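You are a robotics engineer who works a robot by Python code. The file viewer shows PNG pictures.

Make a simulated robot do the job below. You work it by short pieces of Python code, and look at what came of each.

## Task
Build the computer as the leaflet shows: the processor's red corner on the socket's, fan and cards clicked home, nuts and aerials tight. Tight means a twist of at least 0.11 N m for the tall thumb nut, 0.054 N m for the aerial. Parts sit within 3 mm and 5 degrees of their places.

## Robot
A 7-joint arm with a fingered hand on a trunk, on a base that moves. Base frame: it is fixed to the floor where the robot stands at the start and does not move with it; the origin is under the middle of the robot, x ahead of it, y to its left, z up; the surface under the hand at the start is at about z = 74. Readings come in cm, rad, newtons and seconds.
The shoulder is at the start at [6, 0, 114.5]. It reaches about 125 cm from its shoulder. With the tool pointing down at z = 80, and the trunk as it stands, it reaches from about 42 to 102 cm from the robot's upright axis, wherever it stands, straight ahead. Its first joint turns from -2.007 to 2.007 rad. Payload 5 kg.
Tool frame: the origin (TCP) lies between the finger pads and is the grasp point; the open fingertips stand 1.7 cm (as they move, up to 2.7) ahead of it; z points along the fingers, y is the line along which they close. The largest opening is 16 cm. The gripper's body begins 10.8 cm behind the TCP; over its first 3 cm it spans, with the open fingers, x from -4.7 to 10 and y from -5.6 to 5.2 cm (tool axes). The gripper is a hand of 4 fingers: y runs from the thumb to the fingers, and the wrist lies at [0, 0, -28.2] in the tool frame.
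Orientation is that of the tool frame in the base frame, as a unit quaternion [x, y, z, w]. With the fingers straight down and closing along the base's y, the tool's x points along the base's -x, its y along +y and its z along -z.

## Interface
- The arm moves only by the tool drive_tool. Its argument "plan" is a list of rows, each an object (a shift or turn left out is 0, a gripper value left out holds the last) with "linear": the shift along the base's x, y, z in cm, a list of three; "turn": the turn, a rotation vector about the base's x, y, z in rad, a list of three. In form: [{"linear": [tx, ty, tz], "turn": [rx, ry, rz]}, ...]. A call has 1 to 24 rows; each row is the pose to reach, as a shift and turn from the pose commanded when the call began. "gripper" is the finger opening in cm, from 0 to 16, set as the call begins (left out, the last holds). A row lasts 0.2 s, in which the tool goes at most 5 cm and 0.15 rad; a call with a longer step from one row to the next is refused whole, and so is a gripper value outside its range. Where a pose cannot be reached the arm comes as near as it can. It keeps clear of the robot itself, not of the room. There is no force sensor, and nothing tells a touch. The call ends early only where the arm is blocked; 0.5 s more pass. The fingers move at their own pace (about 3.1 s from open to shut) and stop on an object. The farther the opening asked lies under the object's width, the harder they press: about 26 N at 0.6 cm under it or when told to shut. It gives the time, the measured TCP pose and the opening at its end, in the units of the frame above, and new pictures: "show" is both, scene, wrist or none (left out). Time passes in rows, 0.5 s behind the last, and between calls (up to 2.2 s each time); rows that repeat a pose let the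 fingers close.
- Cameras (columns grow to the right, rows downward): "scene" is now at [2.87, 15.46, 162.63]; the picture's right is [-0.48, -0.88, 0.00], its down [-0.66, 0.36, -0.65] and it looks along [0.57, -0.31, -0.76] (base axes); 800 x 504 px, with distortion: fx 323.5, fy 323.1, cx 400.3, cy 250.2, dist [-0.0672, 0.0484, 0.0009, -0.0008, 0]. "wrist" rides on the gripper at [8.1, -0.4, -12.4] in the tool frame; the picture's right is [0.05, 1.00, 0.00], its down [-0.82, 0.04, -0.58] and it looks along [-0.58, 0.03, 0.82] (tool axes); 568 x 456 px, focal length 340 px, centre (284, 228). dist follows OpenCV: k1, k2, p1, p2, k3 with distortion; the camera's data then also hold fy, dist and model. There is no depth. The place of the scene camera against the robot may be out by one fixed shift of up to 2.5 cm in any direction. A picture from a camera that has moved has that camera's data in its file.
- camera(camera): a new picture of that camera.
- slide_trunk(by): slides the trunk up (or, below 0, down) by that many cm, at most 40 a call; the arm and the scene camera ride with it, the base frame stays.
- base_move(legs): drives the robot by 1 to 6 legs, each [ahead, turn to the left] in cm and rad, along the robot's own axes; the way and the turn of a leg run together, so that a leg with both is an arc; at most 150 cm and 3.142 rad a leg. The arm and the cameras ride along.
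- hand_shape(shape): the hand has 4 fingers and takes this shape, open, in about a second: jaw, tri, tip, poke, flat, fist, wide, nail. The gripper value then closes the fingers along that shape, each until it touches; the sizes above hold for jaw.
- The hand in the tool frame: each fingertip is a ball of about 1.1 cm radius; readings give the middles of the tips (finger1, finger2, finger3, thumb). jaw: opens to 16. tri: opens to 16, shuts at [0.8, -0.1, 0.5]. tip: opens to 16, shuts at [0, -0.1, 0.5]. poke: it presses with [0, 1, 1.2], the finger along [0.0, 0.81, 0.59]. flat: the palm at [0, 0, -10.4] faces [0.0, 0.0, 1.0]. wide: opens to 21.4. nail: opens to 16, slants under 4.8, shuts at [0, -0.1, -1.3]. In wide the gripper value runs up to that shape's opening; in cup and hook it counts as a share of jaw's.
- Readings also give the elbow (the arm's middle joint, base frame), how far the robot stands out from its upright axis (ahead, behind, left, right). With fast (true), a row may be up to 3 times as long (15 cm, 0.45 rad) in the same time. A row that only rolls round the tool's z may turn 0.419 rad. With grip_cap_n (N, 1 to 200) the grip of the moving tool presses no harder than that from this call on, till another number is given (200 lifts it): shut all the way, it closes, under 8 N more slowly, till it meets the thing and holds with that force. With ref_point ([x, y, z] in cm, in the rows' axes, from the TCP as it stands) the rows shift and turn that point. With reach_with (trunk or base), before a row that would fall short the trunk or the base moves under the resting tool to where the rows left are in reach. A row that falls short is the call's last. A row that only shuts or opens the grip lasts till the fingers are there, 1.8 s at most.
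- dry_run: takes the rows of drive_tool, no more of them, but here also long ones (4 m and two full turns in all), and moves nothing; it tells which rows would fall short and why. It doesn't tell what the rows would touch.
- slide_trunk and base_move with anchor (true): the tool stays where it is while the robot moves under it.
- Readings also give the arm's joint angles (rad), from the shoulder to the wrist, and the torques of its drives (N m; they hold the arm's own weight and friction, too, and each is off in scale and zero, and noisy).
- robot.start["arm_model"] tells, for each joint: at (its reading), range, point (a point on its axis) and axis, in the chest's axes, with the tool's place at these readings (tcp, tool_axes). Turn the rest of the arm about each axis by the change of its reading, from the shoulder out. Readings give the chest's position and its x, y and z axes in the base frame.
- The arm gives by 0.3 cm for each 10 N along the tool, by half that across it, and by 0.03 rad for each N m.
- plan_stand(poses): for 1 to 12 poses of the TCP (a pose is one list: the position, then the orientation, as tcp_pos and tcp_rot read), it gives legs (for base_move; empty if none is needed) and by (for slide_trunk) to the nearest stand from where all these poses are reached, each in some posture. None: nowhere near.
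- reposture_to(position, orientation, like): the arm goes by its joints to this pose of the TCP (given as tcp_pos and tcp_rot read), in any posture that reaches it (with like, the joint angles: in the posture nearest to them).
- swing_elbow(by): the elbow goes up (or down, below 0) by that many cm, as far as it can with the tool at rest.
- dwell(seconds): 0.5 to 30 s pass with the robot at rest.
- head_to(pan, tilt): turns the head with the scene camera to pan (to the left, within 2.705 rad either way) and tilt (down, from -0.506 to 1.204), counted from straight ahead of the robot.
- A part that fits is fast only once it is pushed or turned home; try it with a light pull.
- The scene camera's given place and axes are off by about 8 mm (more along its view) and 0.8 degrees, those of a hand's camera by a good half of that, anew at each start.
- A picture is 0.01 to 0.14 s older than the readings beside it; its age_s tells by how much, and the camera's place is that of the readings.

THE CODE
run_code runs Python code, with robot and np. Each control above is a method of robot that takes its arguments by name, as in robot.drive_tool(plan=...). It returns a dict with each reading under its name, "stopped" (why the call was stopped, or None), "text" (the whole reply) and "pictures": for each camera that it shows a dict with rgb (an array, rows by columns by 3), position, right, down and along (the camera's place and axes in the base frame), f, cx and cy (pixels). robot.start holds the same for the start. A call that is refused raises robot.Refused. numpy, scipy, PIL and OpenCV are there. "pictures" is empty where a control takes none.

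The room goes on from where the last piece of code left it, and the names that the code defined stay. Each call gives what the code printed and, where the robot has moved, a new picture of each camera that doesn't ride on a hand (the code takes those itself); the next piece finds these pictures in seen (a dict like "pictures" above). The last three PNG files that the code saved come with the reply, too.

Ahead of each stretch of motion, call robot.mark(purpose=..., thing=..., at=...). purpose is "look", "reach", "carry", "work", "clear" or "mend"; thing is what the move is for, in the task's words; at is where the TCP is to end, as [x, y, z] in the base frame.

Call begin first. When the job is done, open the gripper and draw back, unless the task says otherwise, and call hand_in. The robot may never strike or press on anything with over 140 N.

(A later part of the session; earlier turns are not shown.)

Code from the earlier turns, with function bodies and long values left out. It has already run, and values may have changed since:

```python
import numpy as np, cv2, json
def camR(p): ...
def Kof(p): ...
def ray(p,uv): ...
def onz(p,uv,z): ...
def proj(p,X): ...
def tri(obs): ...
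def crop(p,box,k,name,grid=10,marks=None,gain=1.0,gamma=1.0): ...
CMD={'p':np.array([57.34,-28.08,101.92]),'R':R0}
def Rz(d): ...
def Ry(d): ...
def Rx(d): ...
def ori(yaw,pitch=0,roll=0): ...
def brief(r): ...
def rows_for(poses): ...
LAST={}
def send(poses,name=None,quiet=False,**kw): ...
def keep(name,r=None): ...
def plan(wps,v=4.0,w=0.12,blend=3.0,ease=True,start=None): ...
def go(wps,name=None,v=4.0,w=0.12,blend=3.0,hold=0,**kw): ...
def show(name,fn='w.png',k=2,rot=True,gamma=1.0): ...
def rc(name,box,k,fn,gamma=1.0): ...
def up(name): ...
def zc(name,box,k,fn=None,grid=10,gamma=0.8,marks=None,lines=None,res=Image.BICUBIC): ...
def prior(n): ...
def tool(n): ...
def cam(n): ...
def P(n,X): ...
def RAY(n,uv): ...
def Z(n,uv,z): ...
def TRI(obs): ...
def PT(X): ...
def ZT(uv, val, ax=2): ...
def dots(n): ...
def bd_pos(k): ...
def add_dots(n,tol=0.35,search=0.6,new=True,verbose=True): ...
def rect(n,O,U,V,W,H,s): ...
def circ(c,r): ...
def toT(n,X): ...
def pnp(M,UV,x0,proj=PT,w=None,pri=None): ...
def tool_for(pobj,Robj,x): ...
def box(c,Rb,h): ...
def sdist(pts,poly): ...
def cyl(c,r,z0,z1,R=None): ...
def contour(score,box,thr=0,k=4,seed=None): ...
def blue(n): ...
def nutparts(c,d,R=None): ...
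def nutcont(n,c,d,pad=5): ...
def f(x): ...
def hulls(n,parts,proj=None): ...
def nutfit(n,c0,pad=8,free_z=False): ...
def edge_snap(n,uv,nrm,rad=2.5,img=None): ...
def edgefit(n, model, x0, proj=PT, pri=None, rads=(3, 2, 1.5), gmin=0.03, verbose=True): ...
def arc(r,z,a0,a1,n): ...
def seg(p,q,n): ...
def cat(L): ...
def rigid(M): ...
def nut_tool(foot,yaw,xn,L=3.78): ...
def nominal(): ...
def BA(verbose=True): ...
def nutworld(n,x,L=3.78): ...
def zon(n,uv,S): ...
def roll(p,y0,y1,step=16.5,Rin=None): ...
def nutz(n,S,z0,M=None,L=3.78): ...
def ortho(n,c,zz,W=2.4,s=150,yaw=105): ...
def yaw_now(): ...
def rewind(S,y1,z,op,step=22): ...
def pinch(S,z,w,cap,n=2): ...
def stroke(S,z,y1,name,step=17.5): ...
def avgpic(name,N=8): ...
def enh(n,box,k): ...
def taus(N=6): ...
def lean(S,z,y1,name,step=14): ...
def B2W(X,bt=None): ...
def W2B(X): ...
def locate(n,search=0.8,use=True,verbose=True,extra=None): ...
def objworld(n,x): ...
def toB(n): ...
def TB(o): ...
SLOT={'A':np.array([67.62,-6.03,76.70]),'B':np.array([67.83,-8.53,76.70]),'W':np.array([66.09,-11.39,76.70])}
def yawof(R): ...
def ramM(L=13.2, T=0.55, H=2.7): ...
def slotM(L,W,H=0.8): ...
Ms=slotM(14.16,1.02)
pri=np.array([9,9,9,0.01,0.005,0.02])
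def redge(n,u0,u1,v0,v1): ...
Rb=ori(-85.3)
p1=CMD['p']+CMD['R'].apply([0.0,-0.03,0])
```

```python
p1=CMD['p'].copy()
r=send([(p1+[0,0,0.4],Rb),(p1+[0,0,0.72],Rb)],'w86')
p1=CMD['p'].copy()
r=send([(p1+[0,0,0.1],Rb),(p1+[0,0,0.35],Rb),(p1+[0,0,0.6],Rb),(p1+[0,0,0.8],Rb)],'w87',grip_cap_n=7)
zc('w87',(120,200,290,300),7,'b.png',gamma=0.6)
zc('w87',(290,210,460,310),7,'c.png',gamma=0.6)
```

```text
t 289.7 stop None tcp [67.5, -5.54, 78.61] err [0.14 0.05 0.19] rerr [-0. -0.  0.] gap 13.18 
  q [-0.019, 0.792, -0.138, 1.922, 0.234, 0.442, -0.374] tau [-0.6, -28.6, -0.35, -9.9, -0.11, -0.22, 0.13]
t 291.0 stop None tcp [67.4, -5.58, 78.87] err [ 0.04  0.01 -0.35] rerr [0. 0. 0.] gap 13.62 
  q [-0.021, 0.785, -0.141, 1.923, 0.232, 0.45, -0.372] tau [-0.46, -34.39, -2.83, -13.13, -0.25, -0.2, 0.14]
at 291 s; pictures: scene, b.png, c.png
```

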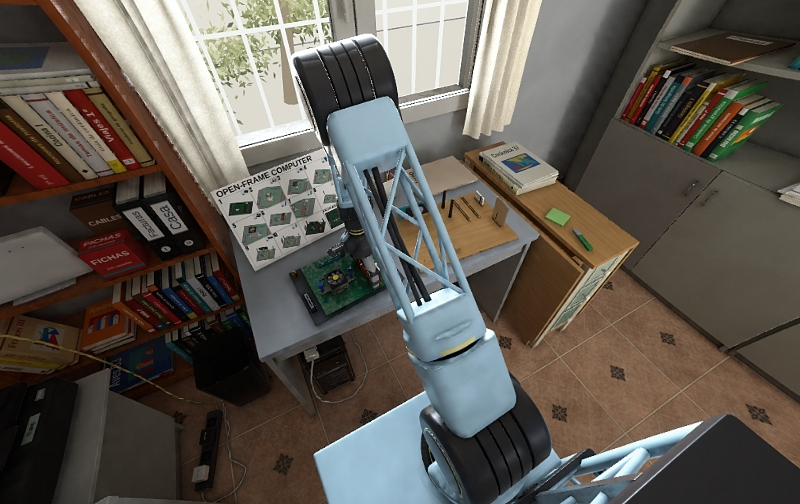

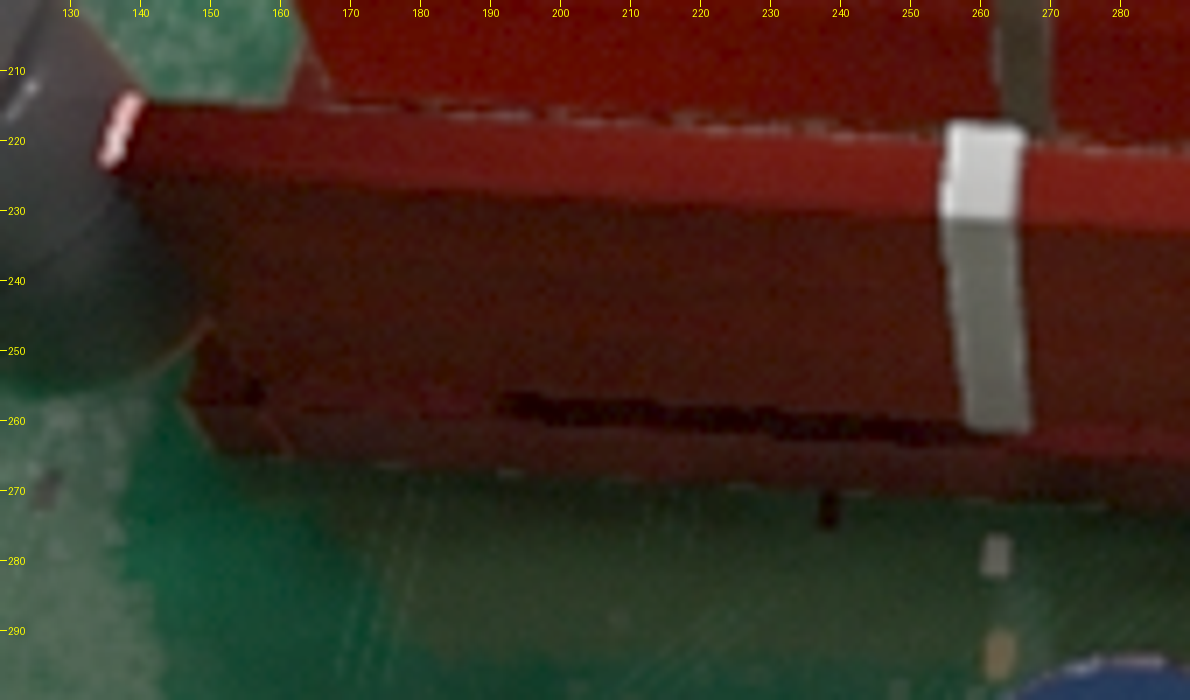

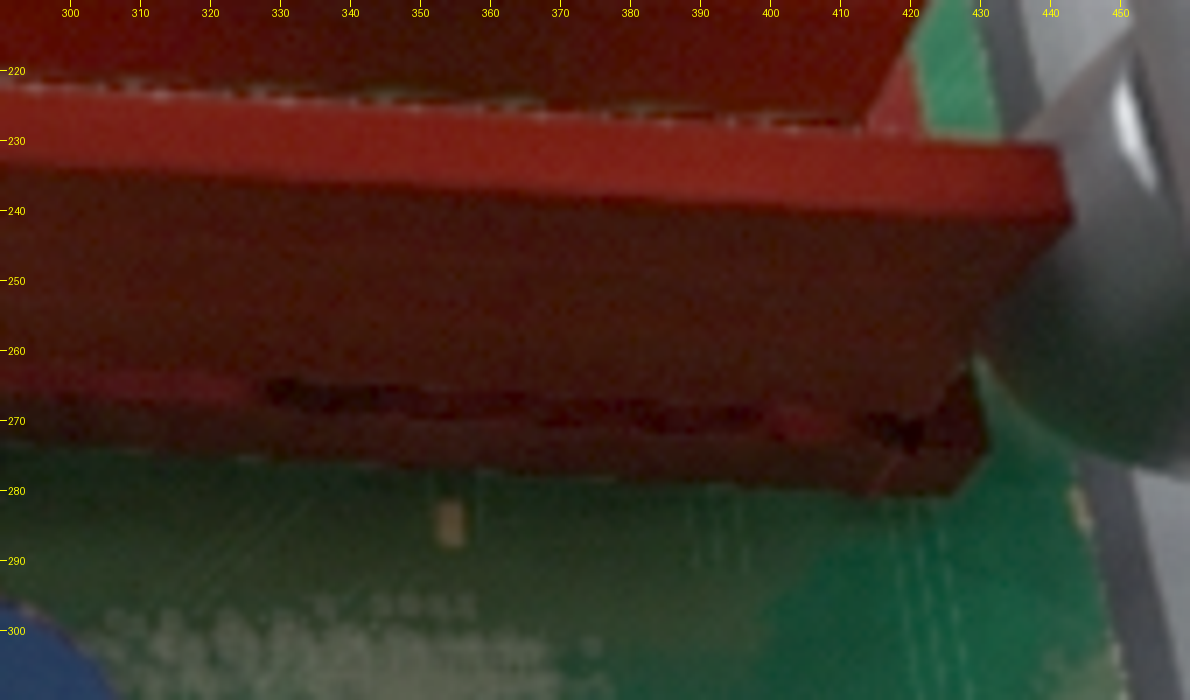

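```python
zc('w69',(395,70,490,210),7,'a.png',gamma=0.7)
zc('w70',(410,60,500,170),8,'b.png',gamma=0.7)
zc('w3n',(430,205,560,325),8,'c.png',gamma=0.7)
print('W top far',TRI({'w3n':(421.4,147.8),'w69':(234.2,143.2),'w81':(212,140)}))
print('W top near',TRI({'w3n':(436.5,180.5),'w16':(187.5,20.8),'w69':(313,146.7),'w81':(317.5,145)}))
for uv in [(213,135.8),(211,144.2),(317.3,141),(317.7,149)]: print(Z('w81',uv,78.9))
print(pnp(slotM(6.4,1.1)[[1,3,4,5]],np.array([(212.5,190.2),(319.6,196.2),(214.6,198.5),(318.6,203.8)]),np.array([-5,0,2.6,0,0,0]),pri=pri))
```

```text
W top far (array([ 81.87, -63.61,  78.91]), array([0.82, 0.9 , 2.7 ]))
W top near (array([ 76.5 , -63.11,  78.93]), array([0.61, 0.35, 0.69, 1.61]))
[ 81.74 -63.8   78.9 ]
[ 81.78 -63.18  78.9 ]
[ 76.43 -63.35  78.9 ]
[ 76.46 -62.77  78.9 ]
pos [-5.27  1.54  2.89] rot deg [-0.05 -0.05  0.18] sd [0.05 0.01 0.06] [0.51 0.28 0.48] res 0.41
[-5.27  1.54  2.89 -0.   -0.    0.  ]
at 291 s; pictures: a.png, b.png, c.png
```

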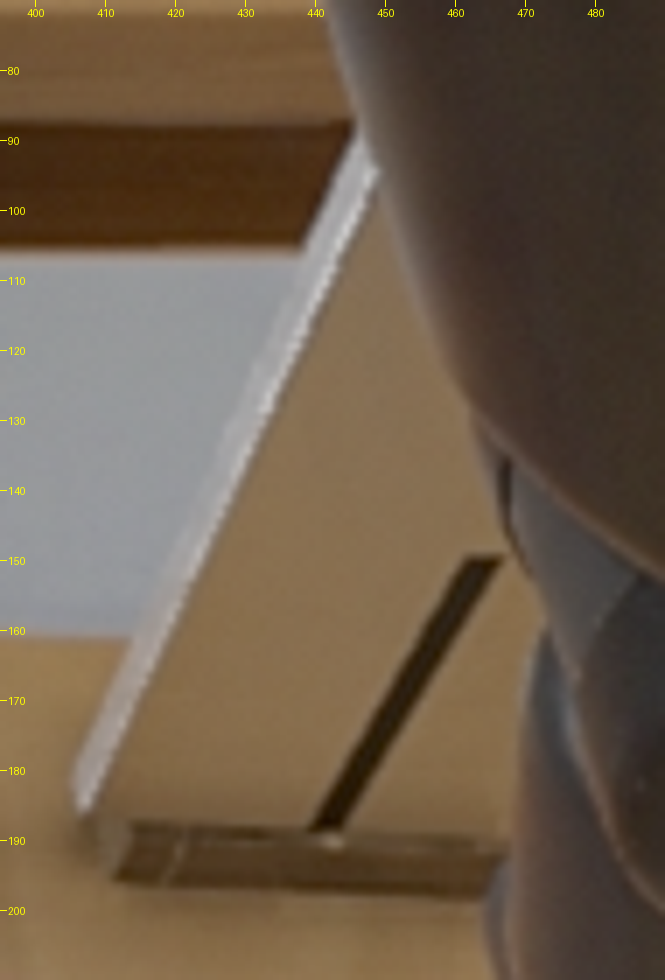

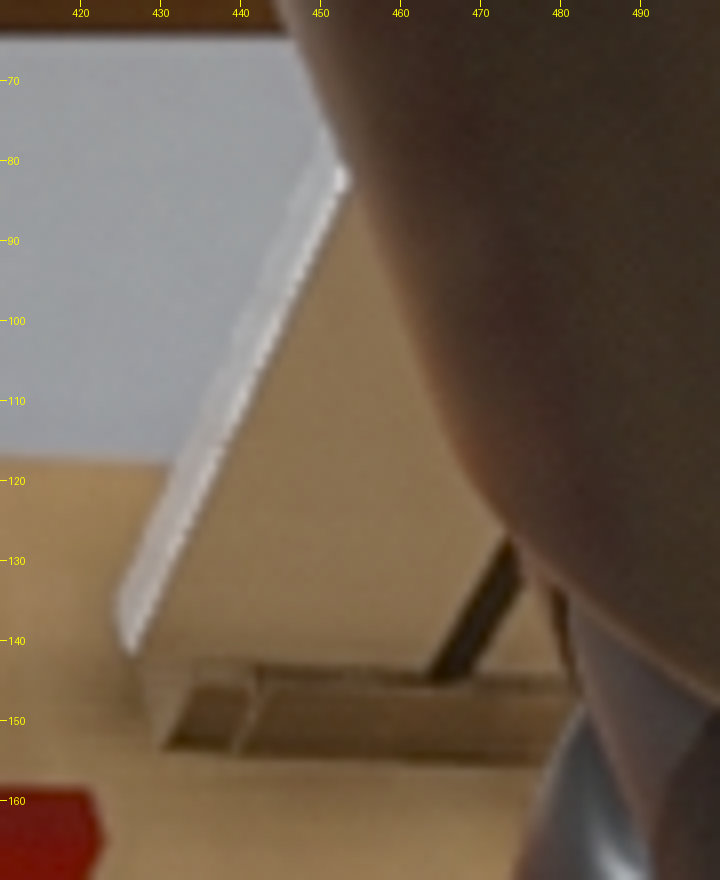

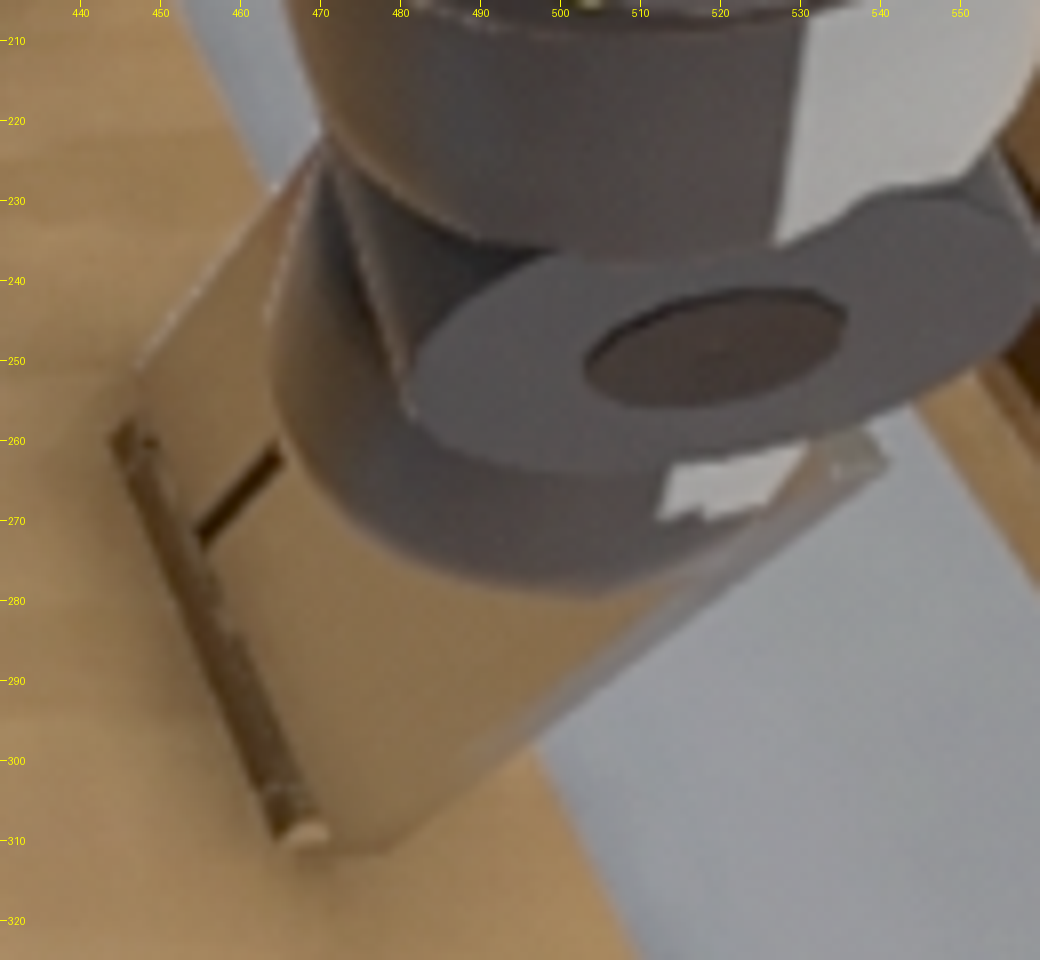

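```python
print('D +x bottom front',TRI({'w3n':(447,251),'w16':(293.3,63.5),'w12':(274.5,94),'w69':(407,186.3),'w70':(426.7,142)}))
print('D -x bottom front',TRI({'w16':(386.5,59),'w12':(345,95.5),'w15':(350.7,77),'w3n':(472,312)}))
print('stripe top',TRI({'w69':(464.3,149.5),'w12':(302.5,55.3),'w15':(306.3,32.3)}))
print('stripe bot',TRI({'w69':(441.5,188.7),'w12':(300.3,95.3),'w15':(304,76.7),'w3n':(455,273),'w16':(327.3,62.7)}))
for uv in [(478.5,311.5)]: print(Z('w3n',uv,75.5))
for z in (84,85,85.5,86): print(z,Z('w3n',(541,263),z))
for ro in (0,5,8):
    Rw=ori(-94.8,0,ro)
    def row(p,R): return {'linear':list(np.array(p)-CMD['p']),'turn':list((R*CMD['R'].inv()).as_rotvec())}
    r=robot.dry_run(plan=[row([70,-20,89],Rw),row([79.2,-63.45,89],Rw),row([79.2,-63.45,78.5],Rw)])
    print(ro,Rw.apply([0,0,1]),r['text'][:300])
print(LAST['trunk travel left (down, up)'])
```

```text
D +x bottom front (array([ 69.22, -62.34,  75.51]), array([0.85, 0.36, 0.5 , 0.43, 0.9 ]))
D -x bottom front (array([ 62.34, -61.63,  75.63]), array([0.46, 0.33, 0.57, 0.04]))
stripe top (array([ 66.64, -62.09,  79.44]), array([0.37, 0.44, 0.74]))
stripe bot (array([ 66.64, -62.06,  75.49]), array([0.35, 0.6 , 0.62, 0.15, 0.13]))
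[ 62.3  -62.36  75.5 ]
84 [ 62.83 -63.63  84.  ]
85 [ 62.45 -62.68  85.  ]
85.5 [ 62.26 -62.21  85.5 ]
86 [ 62.06 -61.73  86.  ]
0 [ 0.  0. -1.] would fall short: row 2, 3 (row 2: the arm is stretched; short by 0.5 cm and 0.0 rad; no clear posture reaches the last pose from here; it does with the base 20.0 cm ahead and 0.0 to the left; it does with the tool turned by [-0.052, -0.524, 0.0] rad about the base axes; with reach_with the robot lo
5 [ 0.09 -0.01 -1.  ] every row is in reach
fingertips at the last pose, as now bent (base frame): [[88.9, -61.3, 79.0], [86.7, -64.1, 78.5], [88.4, -67.2, 78.9], [71.6, -62.8, 77.4]]
8 [ 0.14 -0.01 -0.99] every row is in reach
fingertips at the last pose, as now bent (base frame): [[88.9, -61.2, 79.5], [86.7, -64.1, 78.9], [88.4, -67.2, 79.4], [71.7, -62.8, 77.0]]
[-50.0, 49.0]
at 291 s; pictures: scene
```

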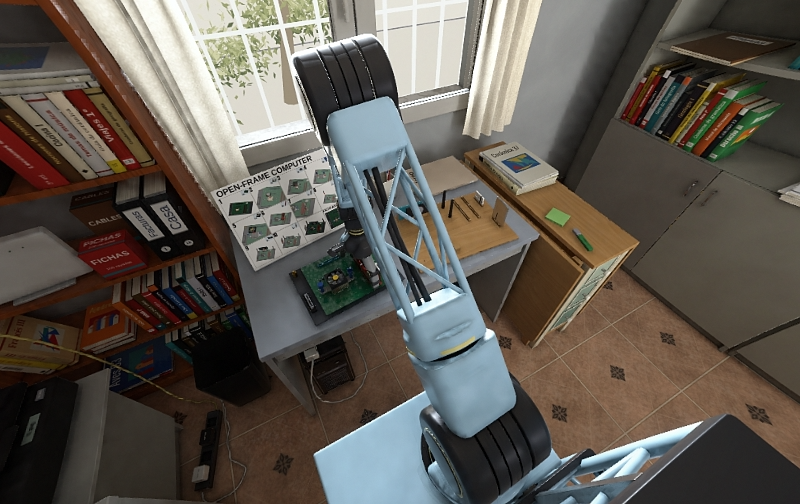

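```python
p0=CMD['p'].copy()
robot.mark(purpose='clear',thing='second RAM stick',at=[p0[0],p0[1],84])
r=send([(p0,Rb),(p0+[0,0,0.1],Rb),(p0+[0,0,1.5],Rb),(p0+[0,0,4.8],Rb)],'w88',gripper=14.7,grip_cap_n=200)
locate('w88')
show('w88','a.png',gamma=0.7)
g=np.array([79.04,-63.53,78.42])
robot.mark(purpose='reach',thing='small white card',at=list(g))
Rw=ori(-94.8,0,7)
ps=plan([([69,-15,88.8],ori(-87,0,1)),([77.8,-55,89.5],ori(-94,0,6.5)),(g+[0.15,0,10.5],Rw),(g+[0.1,0,3.5],Rw)],v=4.0)
ps+=[(g+[0.05,0,1.8],Rw),(g+[0,0,0.6],Rw),(g,Rw)]
for p,R in ps: print(np.round(p,1),end=' ')
r=send(ps,'w89',gripper=6.7)
print(LAST['fingertips'])
show('w89','b.png',gamma=0.7)
```

```text
t 293.8 stop None tcp [67.39, -5.58, 83.85] err [ 0.03  0.01 -0.17] rerr [0. 0. 0.] gap 14.7 
  q [-0.037, 0.702, -0.162, 1.934, 0.211, 0.524, -0.354] tau [0.52, -29.42, -2.95, -13.18, -0.21, -0.57, 0.2]
w88 matched 20 of 24 board [-0.19  0.48 -0.54] mean [-0.12  0.48 -0.53] tool-cmd [ 0.13  0.1  -0.12] [0. 0. 0.]
[67.6 -6.7 84.6] [68.1 -9.7 86.1] [ 68.7 -13.2  87.8] [ 69.4 -16.7  88.7] [ 70.2 -20.5  88.9] [ 71.  -24.2  89. ] [ 71.9 -28.   89. ] [ 72.7 -31.8  89.1] [ 73.5 -35.5  89.2] [ 74.3 -39.3  89.2] [ 75.2 -43.1  89.3] [ 76.  -46.8  89.4] [ 76.8 -50.6  89.4] [ 77.6 -54.4  89.4] [ 78.3 -58.2  89.3] [ 78.9 -61.7  88.8] [ 79.2 -63.5  86.6] [ 79.1 -63.5  83.2] [ 79.1 -63.5  81.9] [ 79.1 -63.5  80.2] [ 79.  -63.5  79. ] [ 79.  -63.5  78.4] t 299.2 stop None tcp [79.06, -63.68, 78.39] err [ 0.02 -0.15 -0.03] rerr [-0. -0.  0.] gap 6.64 
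  q [0.702, 1.377, -0.133, 0.586, 0.23, 1.087, -0.737] tau [0.09, -43.22, -1.63, -19.7, -0.04, -0.78, 0.17]
[[3.02, 12.44, -1.53], [-0.02, 4.39, 0.68], [-2.99, 12.34, -1.48], [0.04, -4.56, 0.32]]
at 299 s; pictures: scene, a.png, b.png
```

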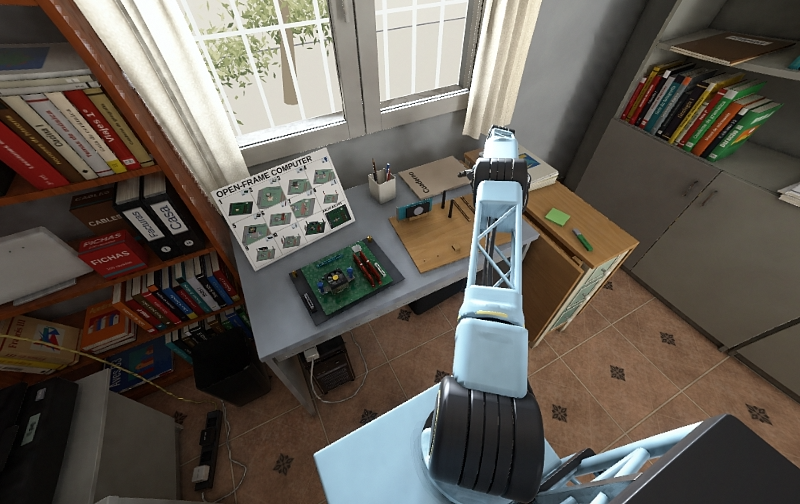

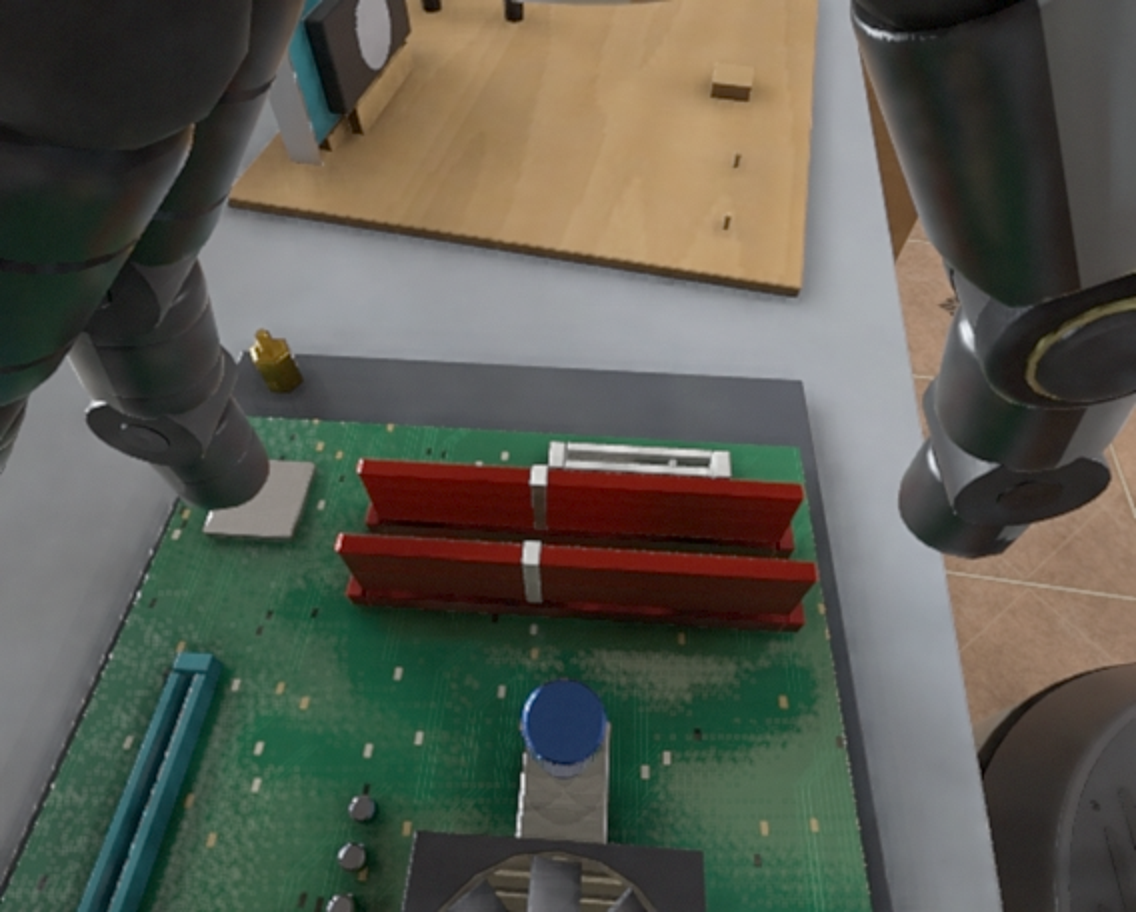

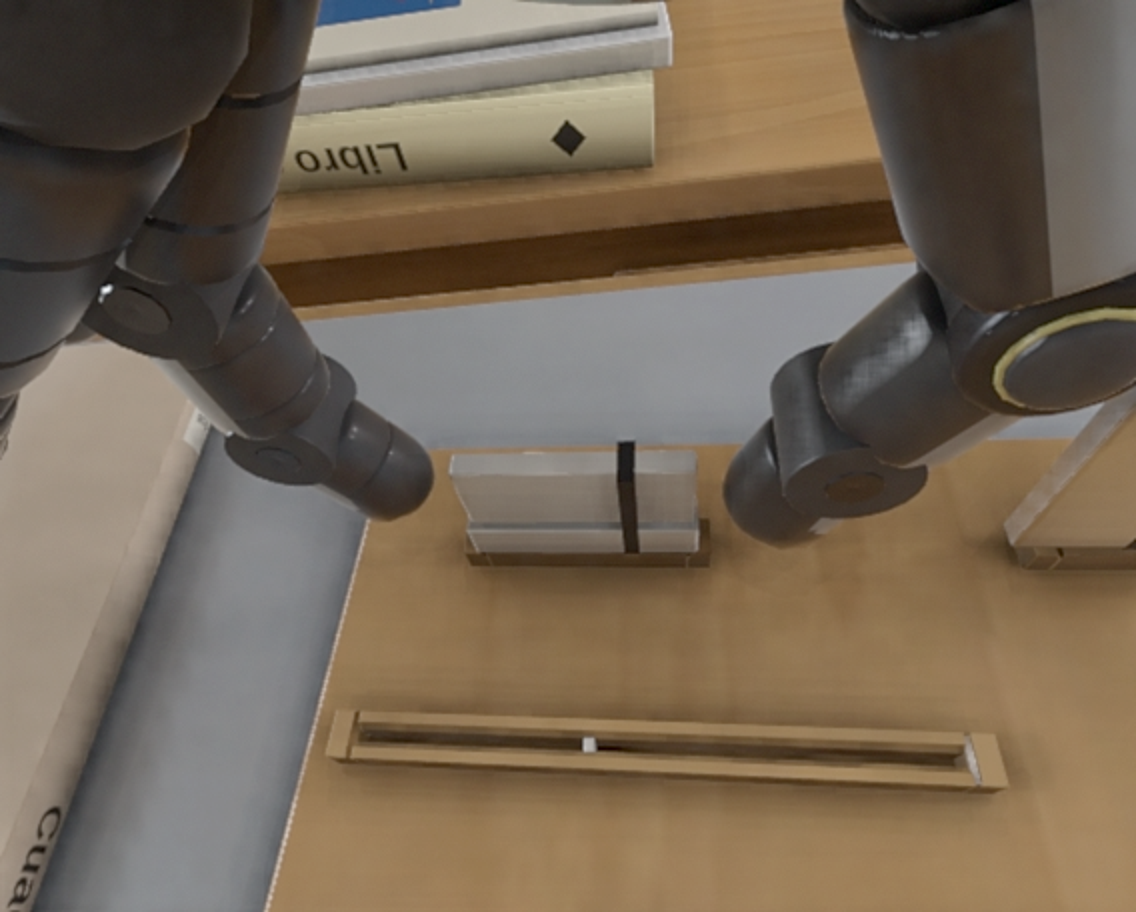

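```python
zc('w89',(205,210,375,295),8,'a.png',gamma=0.9)
zc('w89',(150,345,260,395),9,'b.png',gamma=0.9)
zc('w89',(410,355,520,405),9,'c.png',gamma=0.9)
```

```text
at 299 s; pictures: a.png, b.png, c.png
```

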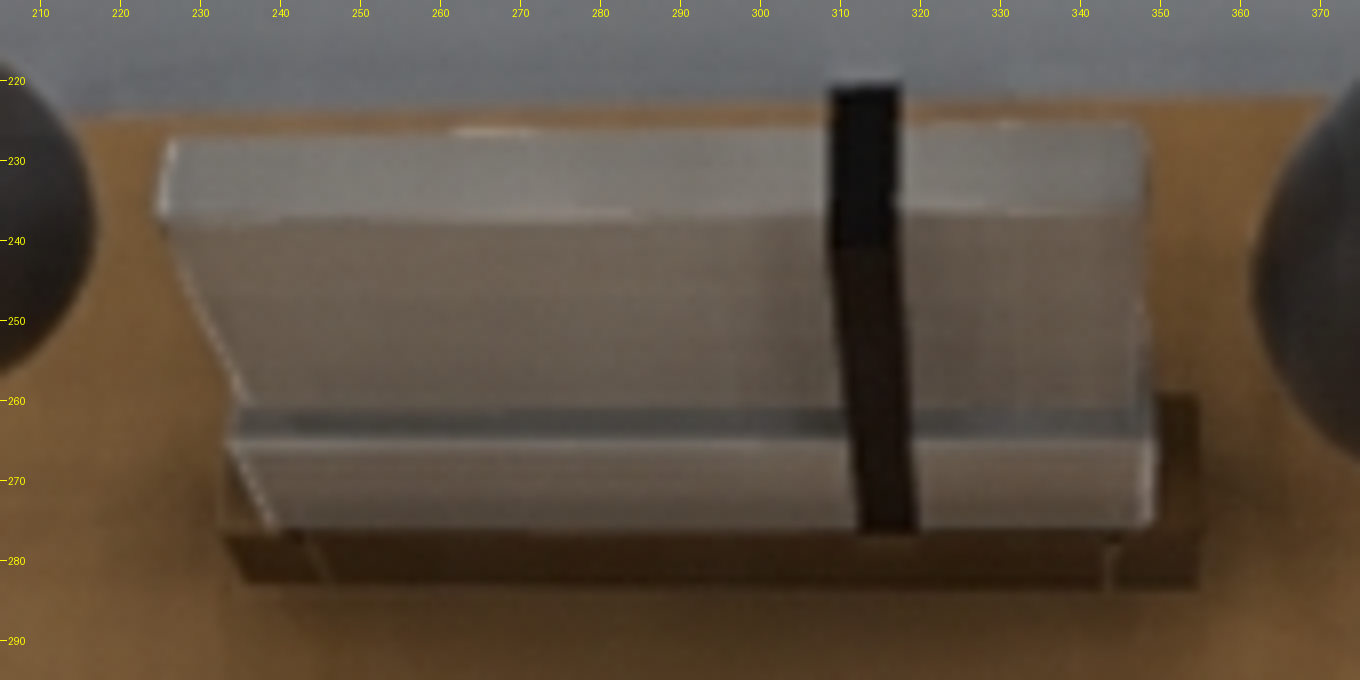

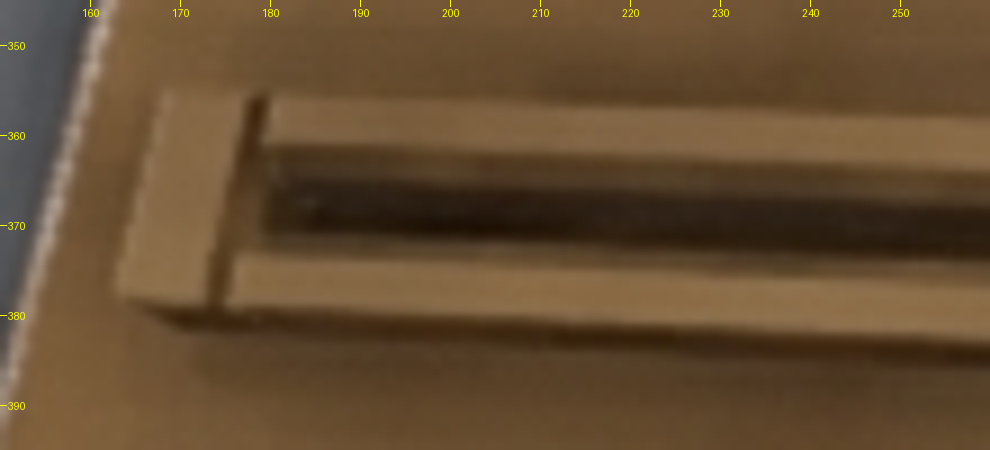

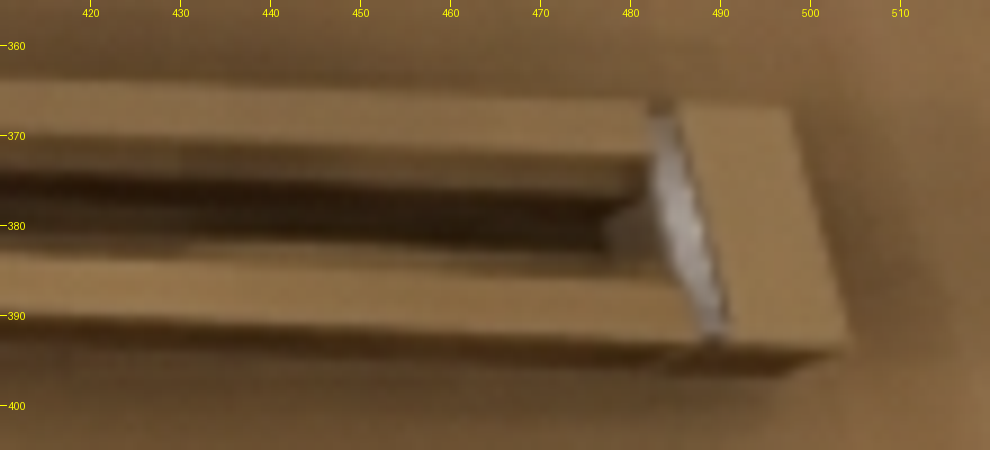

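```python
H=[(168,354.7),(162.7,378),(497.7,367),(504.7,393.5)]
for z in (75.3,75.4):
    Q=np.array([Z('w89',uv,z) for uv in H]); print(z,Q.mean(0),np.linalg.norm(Q[0]-Q[2]),np.linalg.norm(Q[1]-Q[3]),np.linalg.norm(Q[0]-Q[1]))
    Q=np.array([Z('w89',uv,z) for uv in [(232.7,276.7),(355.3,277.3),(354.8,259.2)]]); print(Q,np.linalg.norm(Q[0]-Q[1]),np.linalg.norm(Q[2]-Q[1]))
WT=[(226.2,227.2),(224.5,237.5),(347.7,225),(348.3,236.3)]
for z in (78.7,78.8,78.9):
    Q=np.array([Z('w89',uv,z) for uv in WT]); print(z,Q.mean(0),np.linalg.norm(Q[0]-Q[2]),np.linalg.norm(Q[1]-Q[3]),np.linalg.norm(Q[0]-Q[1]),toT('w89',Q.mean(0)),toT('w89',Q[:2].mean(0)),toT('w89',Q[2:].mean(0)))
Q=np.array([Z('w89',uv,75.4) for uv in [(238.5,276.2),(349,276)]]); print(Q,np.linalg.norm(Q[0]-Q[1]))
```

```text
75.3 [ 78.1  -58.39  75.3 ] 14.303835177180732 14.268642316622145 1.0130669913903931
[[ 82.36 -63.31  75.3 ]
 [ 76.09 -62.77  75.3 ]
 [ 75.97 -63.79  75.3 ]] 6.30109908716308 1.0332064984556153
75.4 [ 78.1  -58.36  75.4 ] 14.212318271476224 14.177350577221716 1.0065853202039605
[[ 82.34 -63.26  75.4 ]
 [ 76.1  -62.72  75.4 ]
 [ 75.98 -63.74  75.4 ]] 6.2607842286757105 1.026595973339716
78.7 [ 79.2  -63.55  78.7 ] 5.427009637558563 5.4136957372140255 0.5578743780077132 [ 0.06  0.14 -0.24] [0.05 2.82 0.1 ] [ 0.07 -2.55 -0.58]
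78.8 [ 79.19 -63.48  78.8 ] 5.38263405012118 5.369429014913864 0.5533127492482917 [ 0.12  0.13 -0.34] [ 0.12  2.8  -0.01] [ 0.13 -2.53 -0.67]
78.9 [ 79.18 -63.41  78.9 ] 5.33825846268381 5.3251622926136895 0.5487511204888702 [ 0.19  0.13 -0.44] [ 0.18  2.77 -0.11] [ 0.2  -2.52 -0.77]
[[ 82.03 -63.26  75.4 ]
 [ 76.4  -62.81  75.4 ]] 5.650884767075147
at 299 s; pictures: none, as the robot has not moved
```

```python
g2=g+np.array([0.13,0.13,0.03])
r=send([(g2,Rw)]*4,'w90',gripper=4.2,grip_cap_n=200)
print(LAST['fingertips'])
show('w90','a.png',gamma=0.7)
zc('w90',(205,210,375,295),8,'b.png',gamma=0.9)
```

```text
t 300.4 stop None tcp [79.19, -63.44, 78.39] err [ 0.02 -0.04 -0.06] rerr [-0. -0.  0.] gap 4.9 
  q [0.698, 1.377, -0.134, 0.59, 0.23, 1.087, -0.735] tau [0.0, -43.8, -1.73, -19.75, -0.01, -0.91, 0.16]
[[3.04, 11.52, -0.77], [0.07, 3.31, 0.6], [-3.0, 11.47, -0.69], [0.02, -3.77, 0.33]]
at 300 s; pictures: scene, a.png, b.png
```

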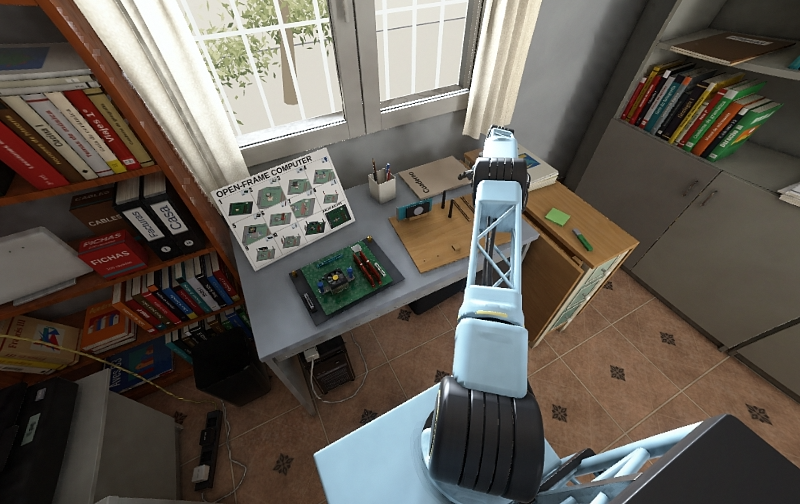

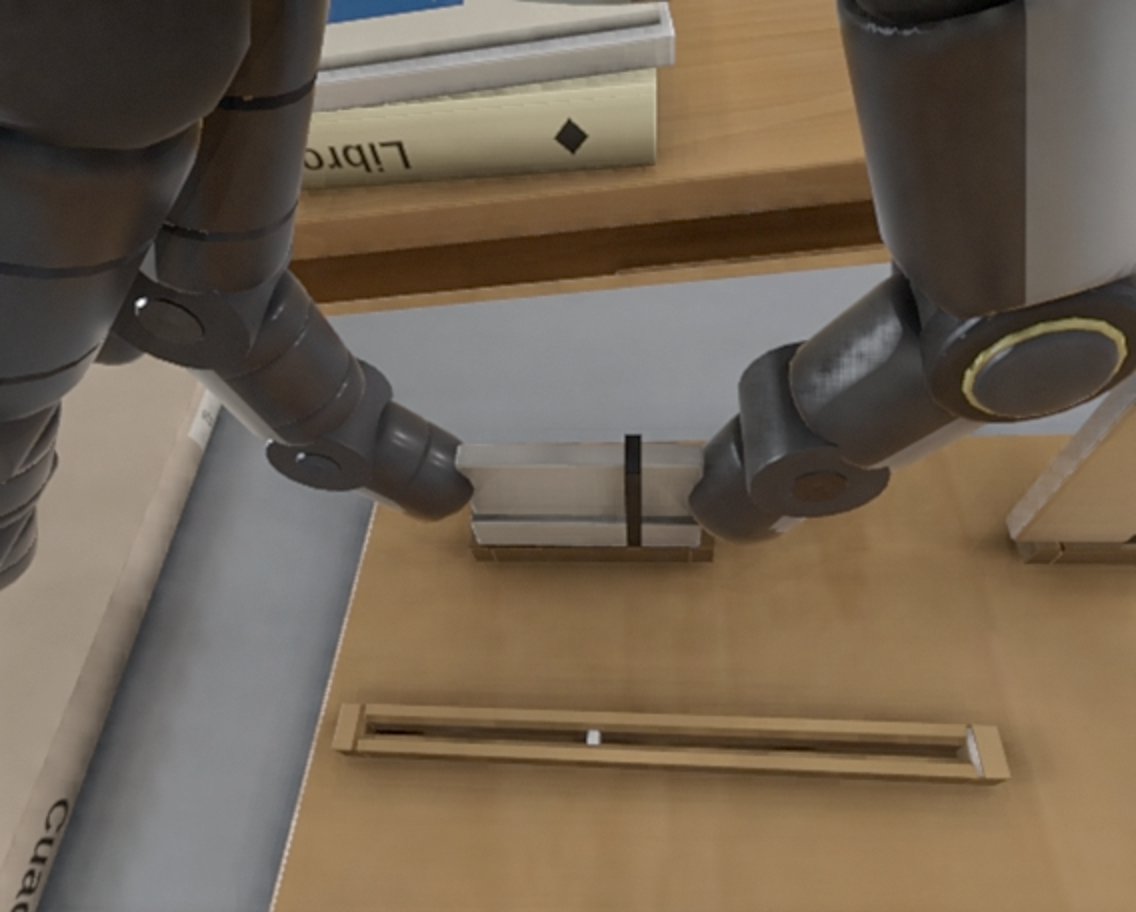

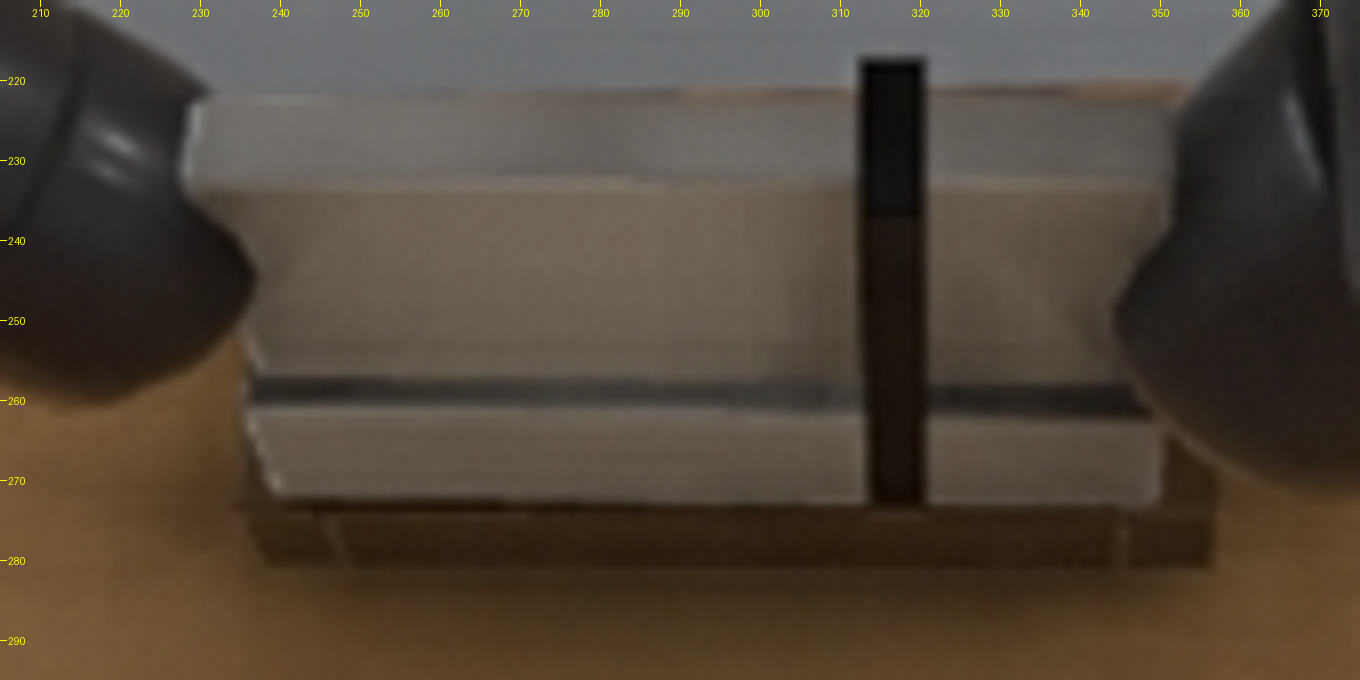

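```python
SW=np.ravel(B2W(SLOT['W'])); print(SW)
Rb=ori(-85.35,0,7)
robot.mark(purpose='carry',thing='small white card',at=[SW[0],SW[1],79.6])
p0=CMD['p'].copy()
h=np.array([SW[0]-0.05,SW[1]-0.05,81.2])
poses=[(p0+[0,0,d],Rw) for d in (0.25,0.8,1.8)]
rest=plan([(p0+[0.1,0,11.3],Rw),([73,-32,89.3],ori(-89,0,7)),([h[0],h[1]-0.3,86.5],Rb),(h+[0,0,1.3],Rb)],v=4.3,start=poses[-1])
rest+=[(h+[0,0,0.4],Rb),(h,Rb)]
for p,R in rest: print(np.round(p,1),end=' ')
print(len(poses+rest))
assert len(poses+rest)<=24
r=send(poses+rest,'w91')
print(LAST['fingertips'])
locate('w91'); print('by map',toT('w91',np.ravel(B2W(SLOT['W']))))
show('w91','a.png',gamma=0.7)
zc('w91',(205,210,375,310),8,'b.png',gamma=0.9)
```

```text
[ 65.87 -10.87  76.7 ]
[ 79.2 -63.4  81.6] [ 79.2 -63.4  85.3] [ 79.1 -62.7  88.7] [ 78.5 -59.7  89.7] [ 77.7 -55.7  89.6] [ 76.9 -51.6  89.6] [ 76.1 -47.6  89.5] [ 75.3 -43.6  89.5] [ 74.5 -39.5  89.4] [ 73.7 -35.5  89.3] [ 72.7 -31.5  89.2] [ 71.5 -27.6  88.7] [ 70.1 -23.7  88.2] [ 68.8 -19.9  87.7] [ 67.5 -16.   87.1] [ 66.3 -12.5  86.3] [ 65.8 -11.   83.8] [ 65.8 -10.9  82.5] [ 65.8 -10.9  81.6] [ 65.8 -10.9  81.2] 23
t 305.5 stop None tcp [65.9, -10.92, 81.16] err [ 0.08 -0.   -0.04] rerr [-0.   -0.   -0.01] gap 4.89 
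  q [0.126, 0.7, -0.084, 2.037, 0.293, 0.298, -0.541] tau [-0.02, -29.56, -1.19, -11.77, -0.18, -0.85, 0.23]
[[3.01, 9.55, 0.54], [0.07, 3.31, 0.6], [-3.03, 9.96, 0.29], [-0.02, -3.76, 0.34]]
w91 matched 13 of 18 board [-0.09  0.52 -0.58] mean [-0.12  0.49 -0.54] tool-cmd [0.15 0.04 0.06] [-0. -0. -0.]
by map [ 0.02 -0.66  4.51]
at 305 s; pictures: scene, a.png, b.png
```

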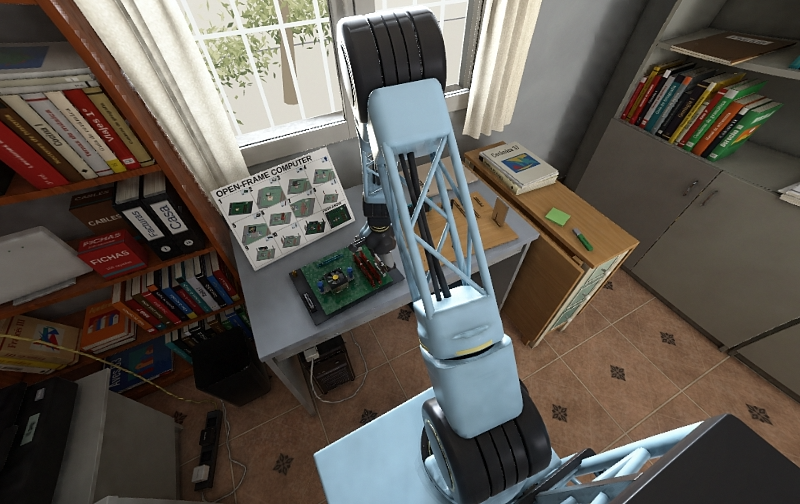

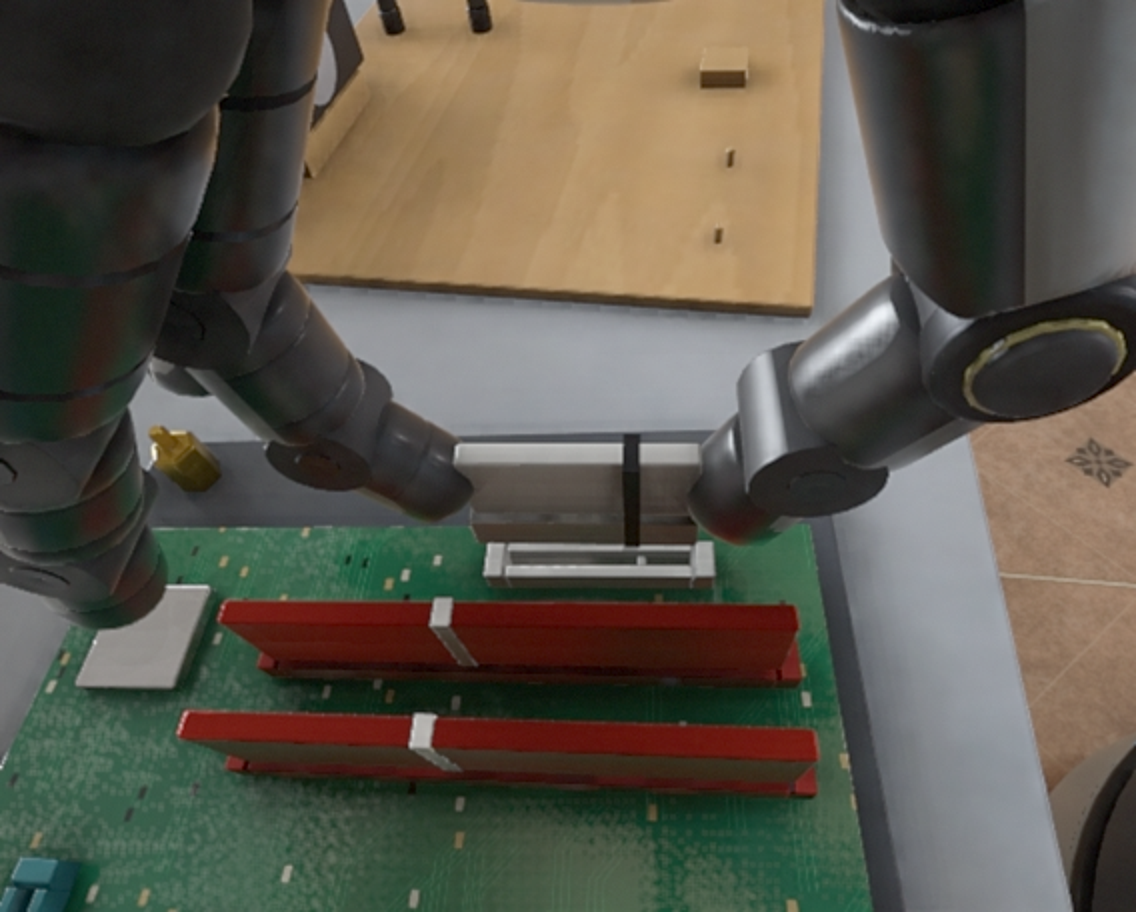

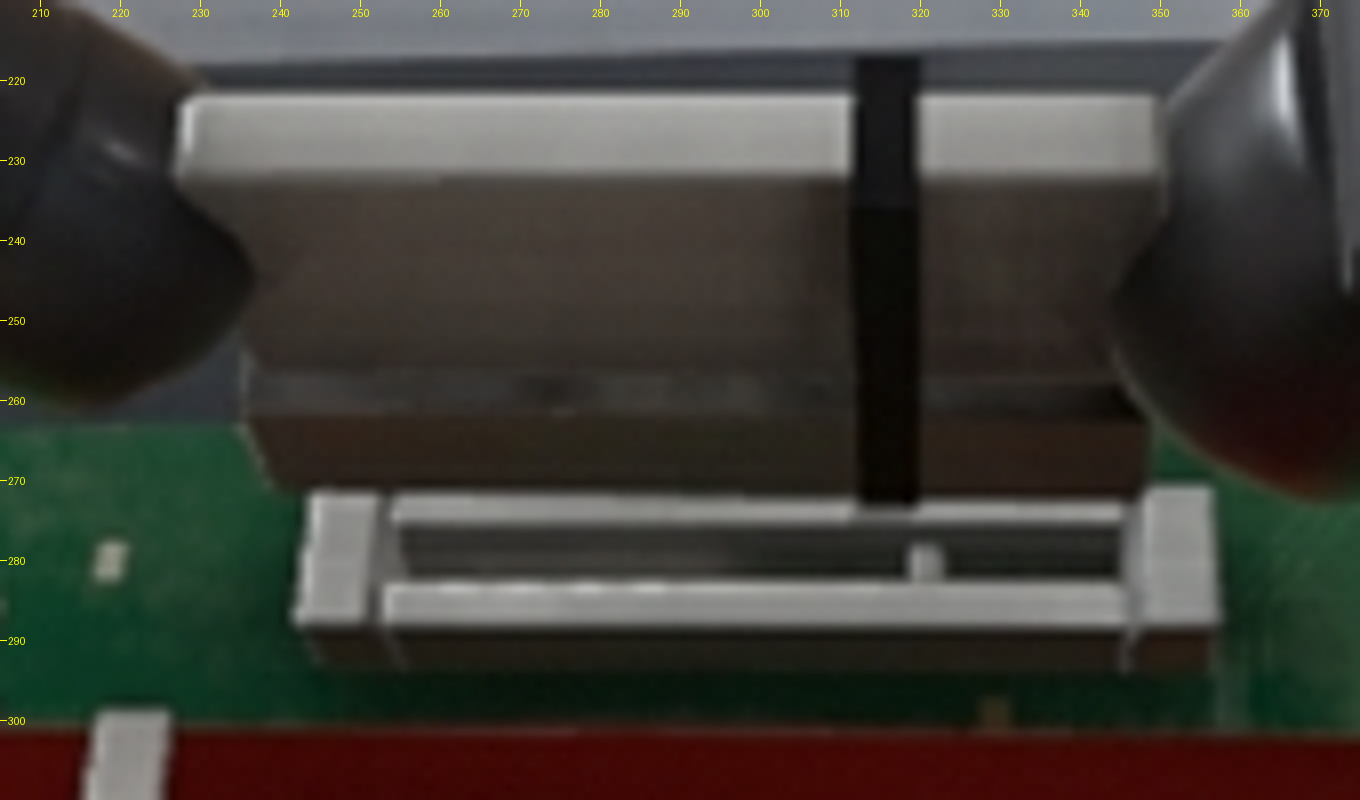

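```python
def onplane(n,uv,p,nv):
    o,d=RAY(n,uv); return o+d*((p-o)@nv)/(d@nv)
ya=np.radians(-4.85); ex=np.array([-np.sin(ya),np.cos(ya),0]); ey=np.array([np.cos(ya),np.sin(ya),0]); ez=np.array([0,0,-1.])
A=np.array([ex,ey,ez]); Oh=np.array([79.17,-63.49,75.43])   # holder top centre
U89=[(226.2,227.2),(224.5,237.5),(347.7,225),(348.3,236.3),(233.3,264.7),(349.7,264.7),(238.5,276.2),(349,276),(308.7,220.7),(317.7,220.2),(312.3,276.7),(319.8,276.7)]
U91=[(228,221.8),(226.7,232),(349.3,221.8),(350.5,232.5),(235,261.5),(348.8,262.5),(239,271.2),(348,272.3),(311.8,217),(320,217),(312.3,273.5),(319.7,273.5)]
X=[Z('w89',u,78.8) for u in U89[:4]]+[onplane('w89',u,Oh+0.5*ex,ex) for u in U89[4:8]]+[Z('w89',u,78.83) for u in U89[8:10]]+[onplane('w89',u,Oh+0.53*ex,ex) for u in U89[10:]]
MW=(np.array(X)-Oh)@A.T; print(MW)
x0=np.array([0,-0.3,3,np.radians(7),0,0])
xa=pnp(MW,np.array(U89),x0); xc=pnp(MW,np.array(U91),xa)
po,Ro=objworld('w91',xc); print(po,Ro.as_matrix())
Q=np.array([Z('w91',uv,76.7) for uv in [(243.8,271.3),(241.5,288.2),(356.5,270.7),(357.7,288.2)]]); print(Q.mean(0),np.linalg.norm(Q[0]-Q[2]),np.linalg.norm(Q[1]-Q[3]),np.linalg.norm(Q[0]-Q[1]),np.degrees(np.arctan2(*(Q[:2].mean(0)-Q[2:].mean(0))[[1,0]])))
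print(np.ravel(B2W(SLOT['W'])))
```

```text
[[-0.27  2.71 -3.37]
 [ 0.29  2.7  -3.37]
 [-0.28 -2.67 -3.37]
 [ 0.3  -2.67 -3.37]
 [ 0.5   2.78 -1.27]
 [ 0.5  -2.8  -1.25]
 [ 0.5   2.81 -0.03]
 [ 0.5  -2.81 -0.09]
 [-0.52 -1.   -3.4 ]
 [-0.54 -1.39 -3.4 ]
 [ 0.53 -1.   -0.06]
 [ 0.53 -1.38 -0.06]]
pos [ 0.12 -0.3   3.  ] rot deg [7.13 0.07 0.15] sd [0.02 0.01 0.03] [0.24 0.29 0.22] res 0.0
pos [-0.1  -0.29  3.04] rot deg [5.23 0.52 0.01] sd [0.02 0.01 0.03] [0.24 0.3  0.23] res 1.39
Traceback (most recent call last):
  File "code137", line 11, in <module>
    po,Ro=objworld('w91',xc); print(po,Ro.as_matrix())
                                       ^^^^^^^^^^^^
AttributeError: 'numpy.ndarray' object has no attribute 'as_matrix'
at 305 s; pictures: none, as the robot has not moved
```

```python
print(po,np.round(Ro,3))
Q=np.array([Z('w91',uv,76.7) for uv in [(243.8,271.3),(241.5,288.2),(356.5,270.7),(357.7,288.2)]]); print(Q.mean(0),np.linalg.norm(Q[0]-Q[2]),np.linalg.norm(Q[1]-Q[3]),np.linalg.norm(Q[0]-Q[1]),np.degrees(np.arctan2(*(Q[:2].mean(0)-Q[2:].mean(0))[[1,0]])))
print(np.ravel(B2W(SLOT['W'])))
xs=pnp(slotM(6.25,1.02)[:4],np.array([(243.8,271.3),(241.5,288.2),(356.5,270.7),(357.7,288.2)]),np.array([0,-0.6,4.5,np.radians(7),0,0]),pri=pri)
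print(tool('w91')[0],CMD['p'],np.round((tool('w91')[1]*CMD['R'].inv()).as_rotvec(),4))
```

```text
[ 66.06 -10.97  78.2 ] [-85.59  -0.02   6.97]
[ 65.87 -10.86  76.7 ] 6.351835955332389 6.347354102148185 1.0513588293114022 4.745208256889381
[ 65.87 -10.87  76.7 ]
pos [ 0.15 -0.64  4.24] rot deg [ 7.06 -0.01 -0.33] sd [0.03 0.01 0.06] [0.54 0.28 0.33] res 0.13
[ 65.96 -10.88  81.26] [ 65.82 -10.92  81.2 ] [-0. -0. -0.]
at 305 s; pictures: none, as the robot has not moved
```

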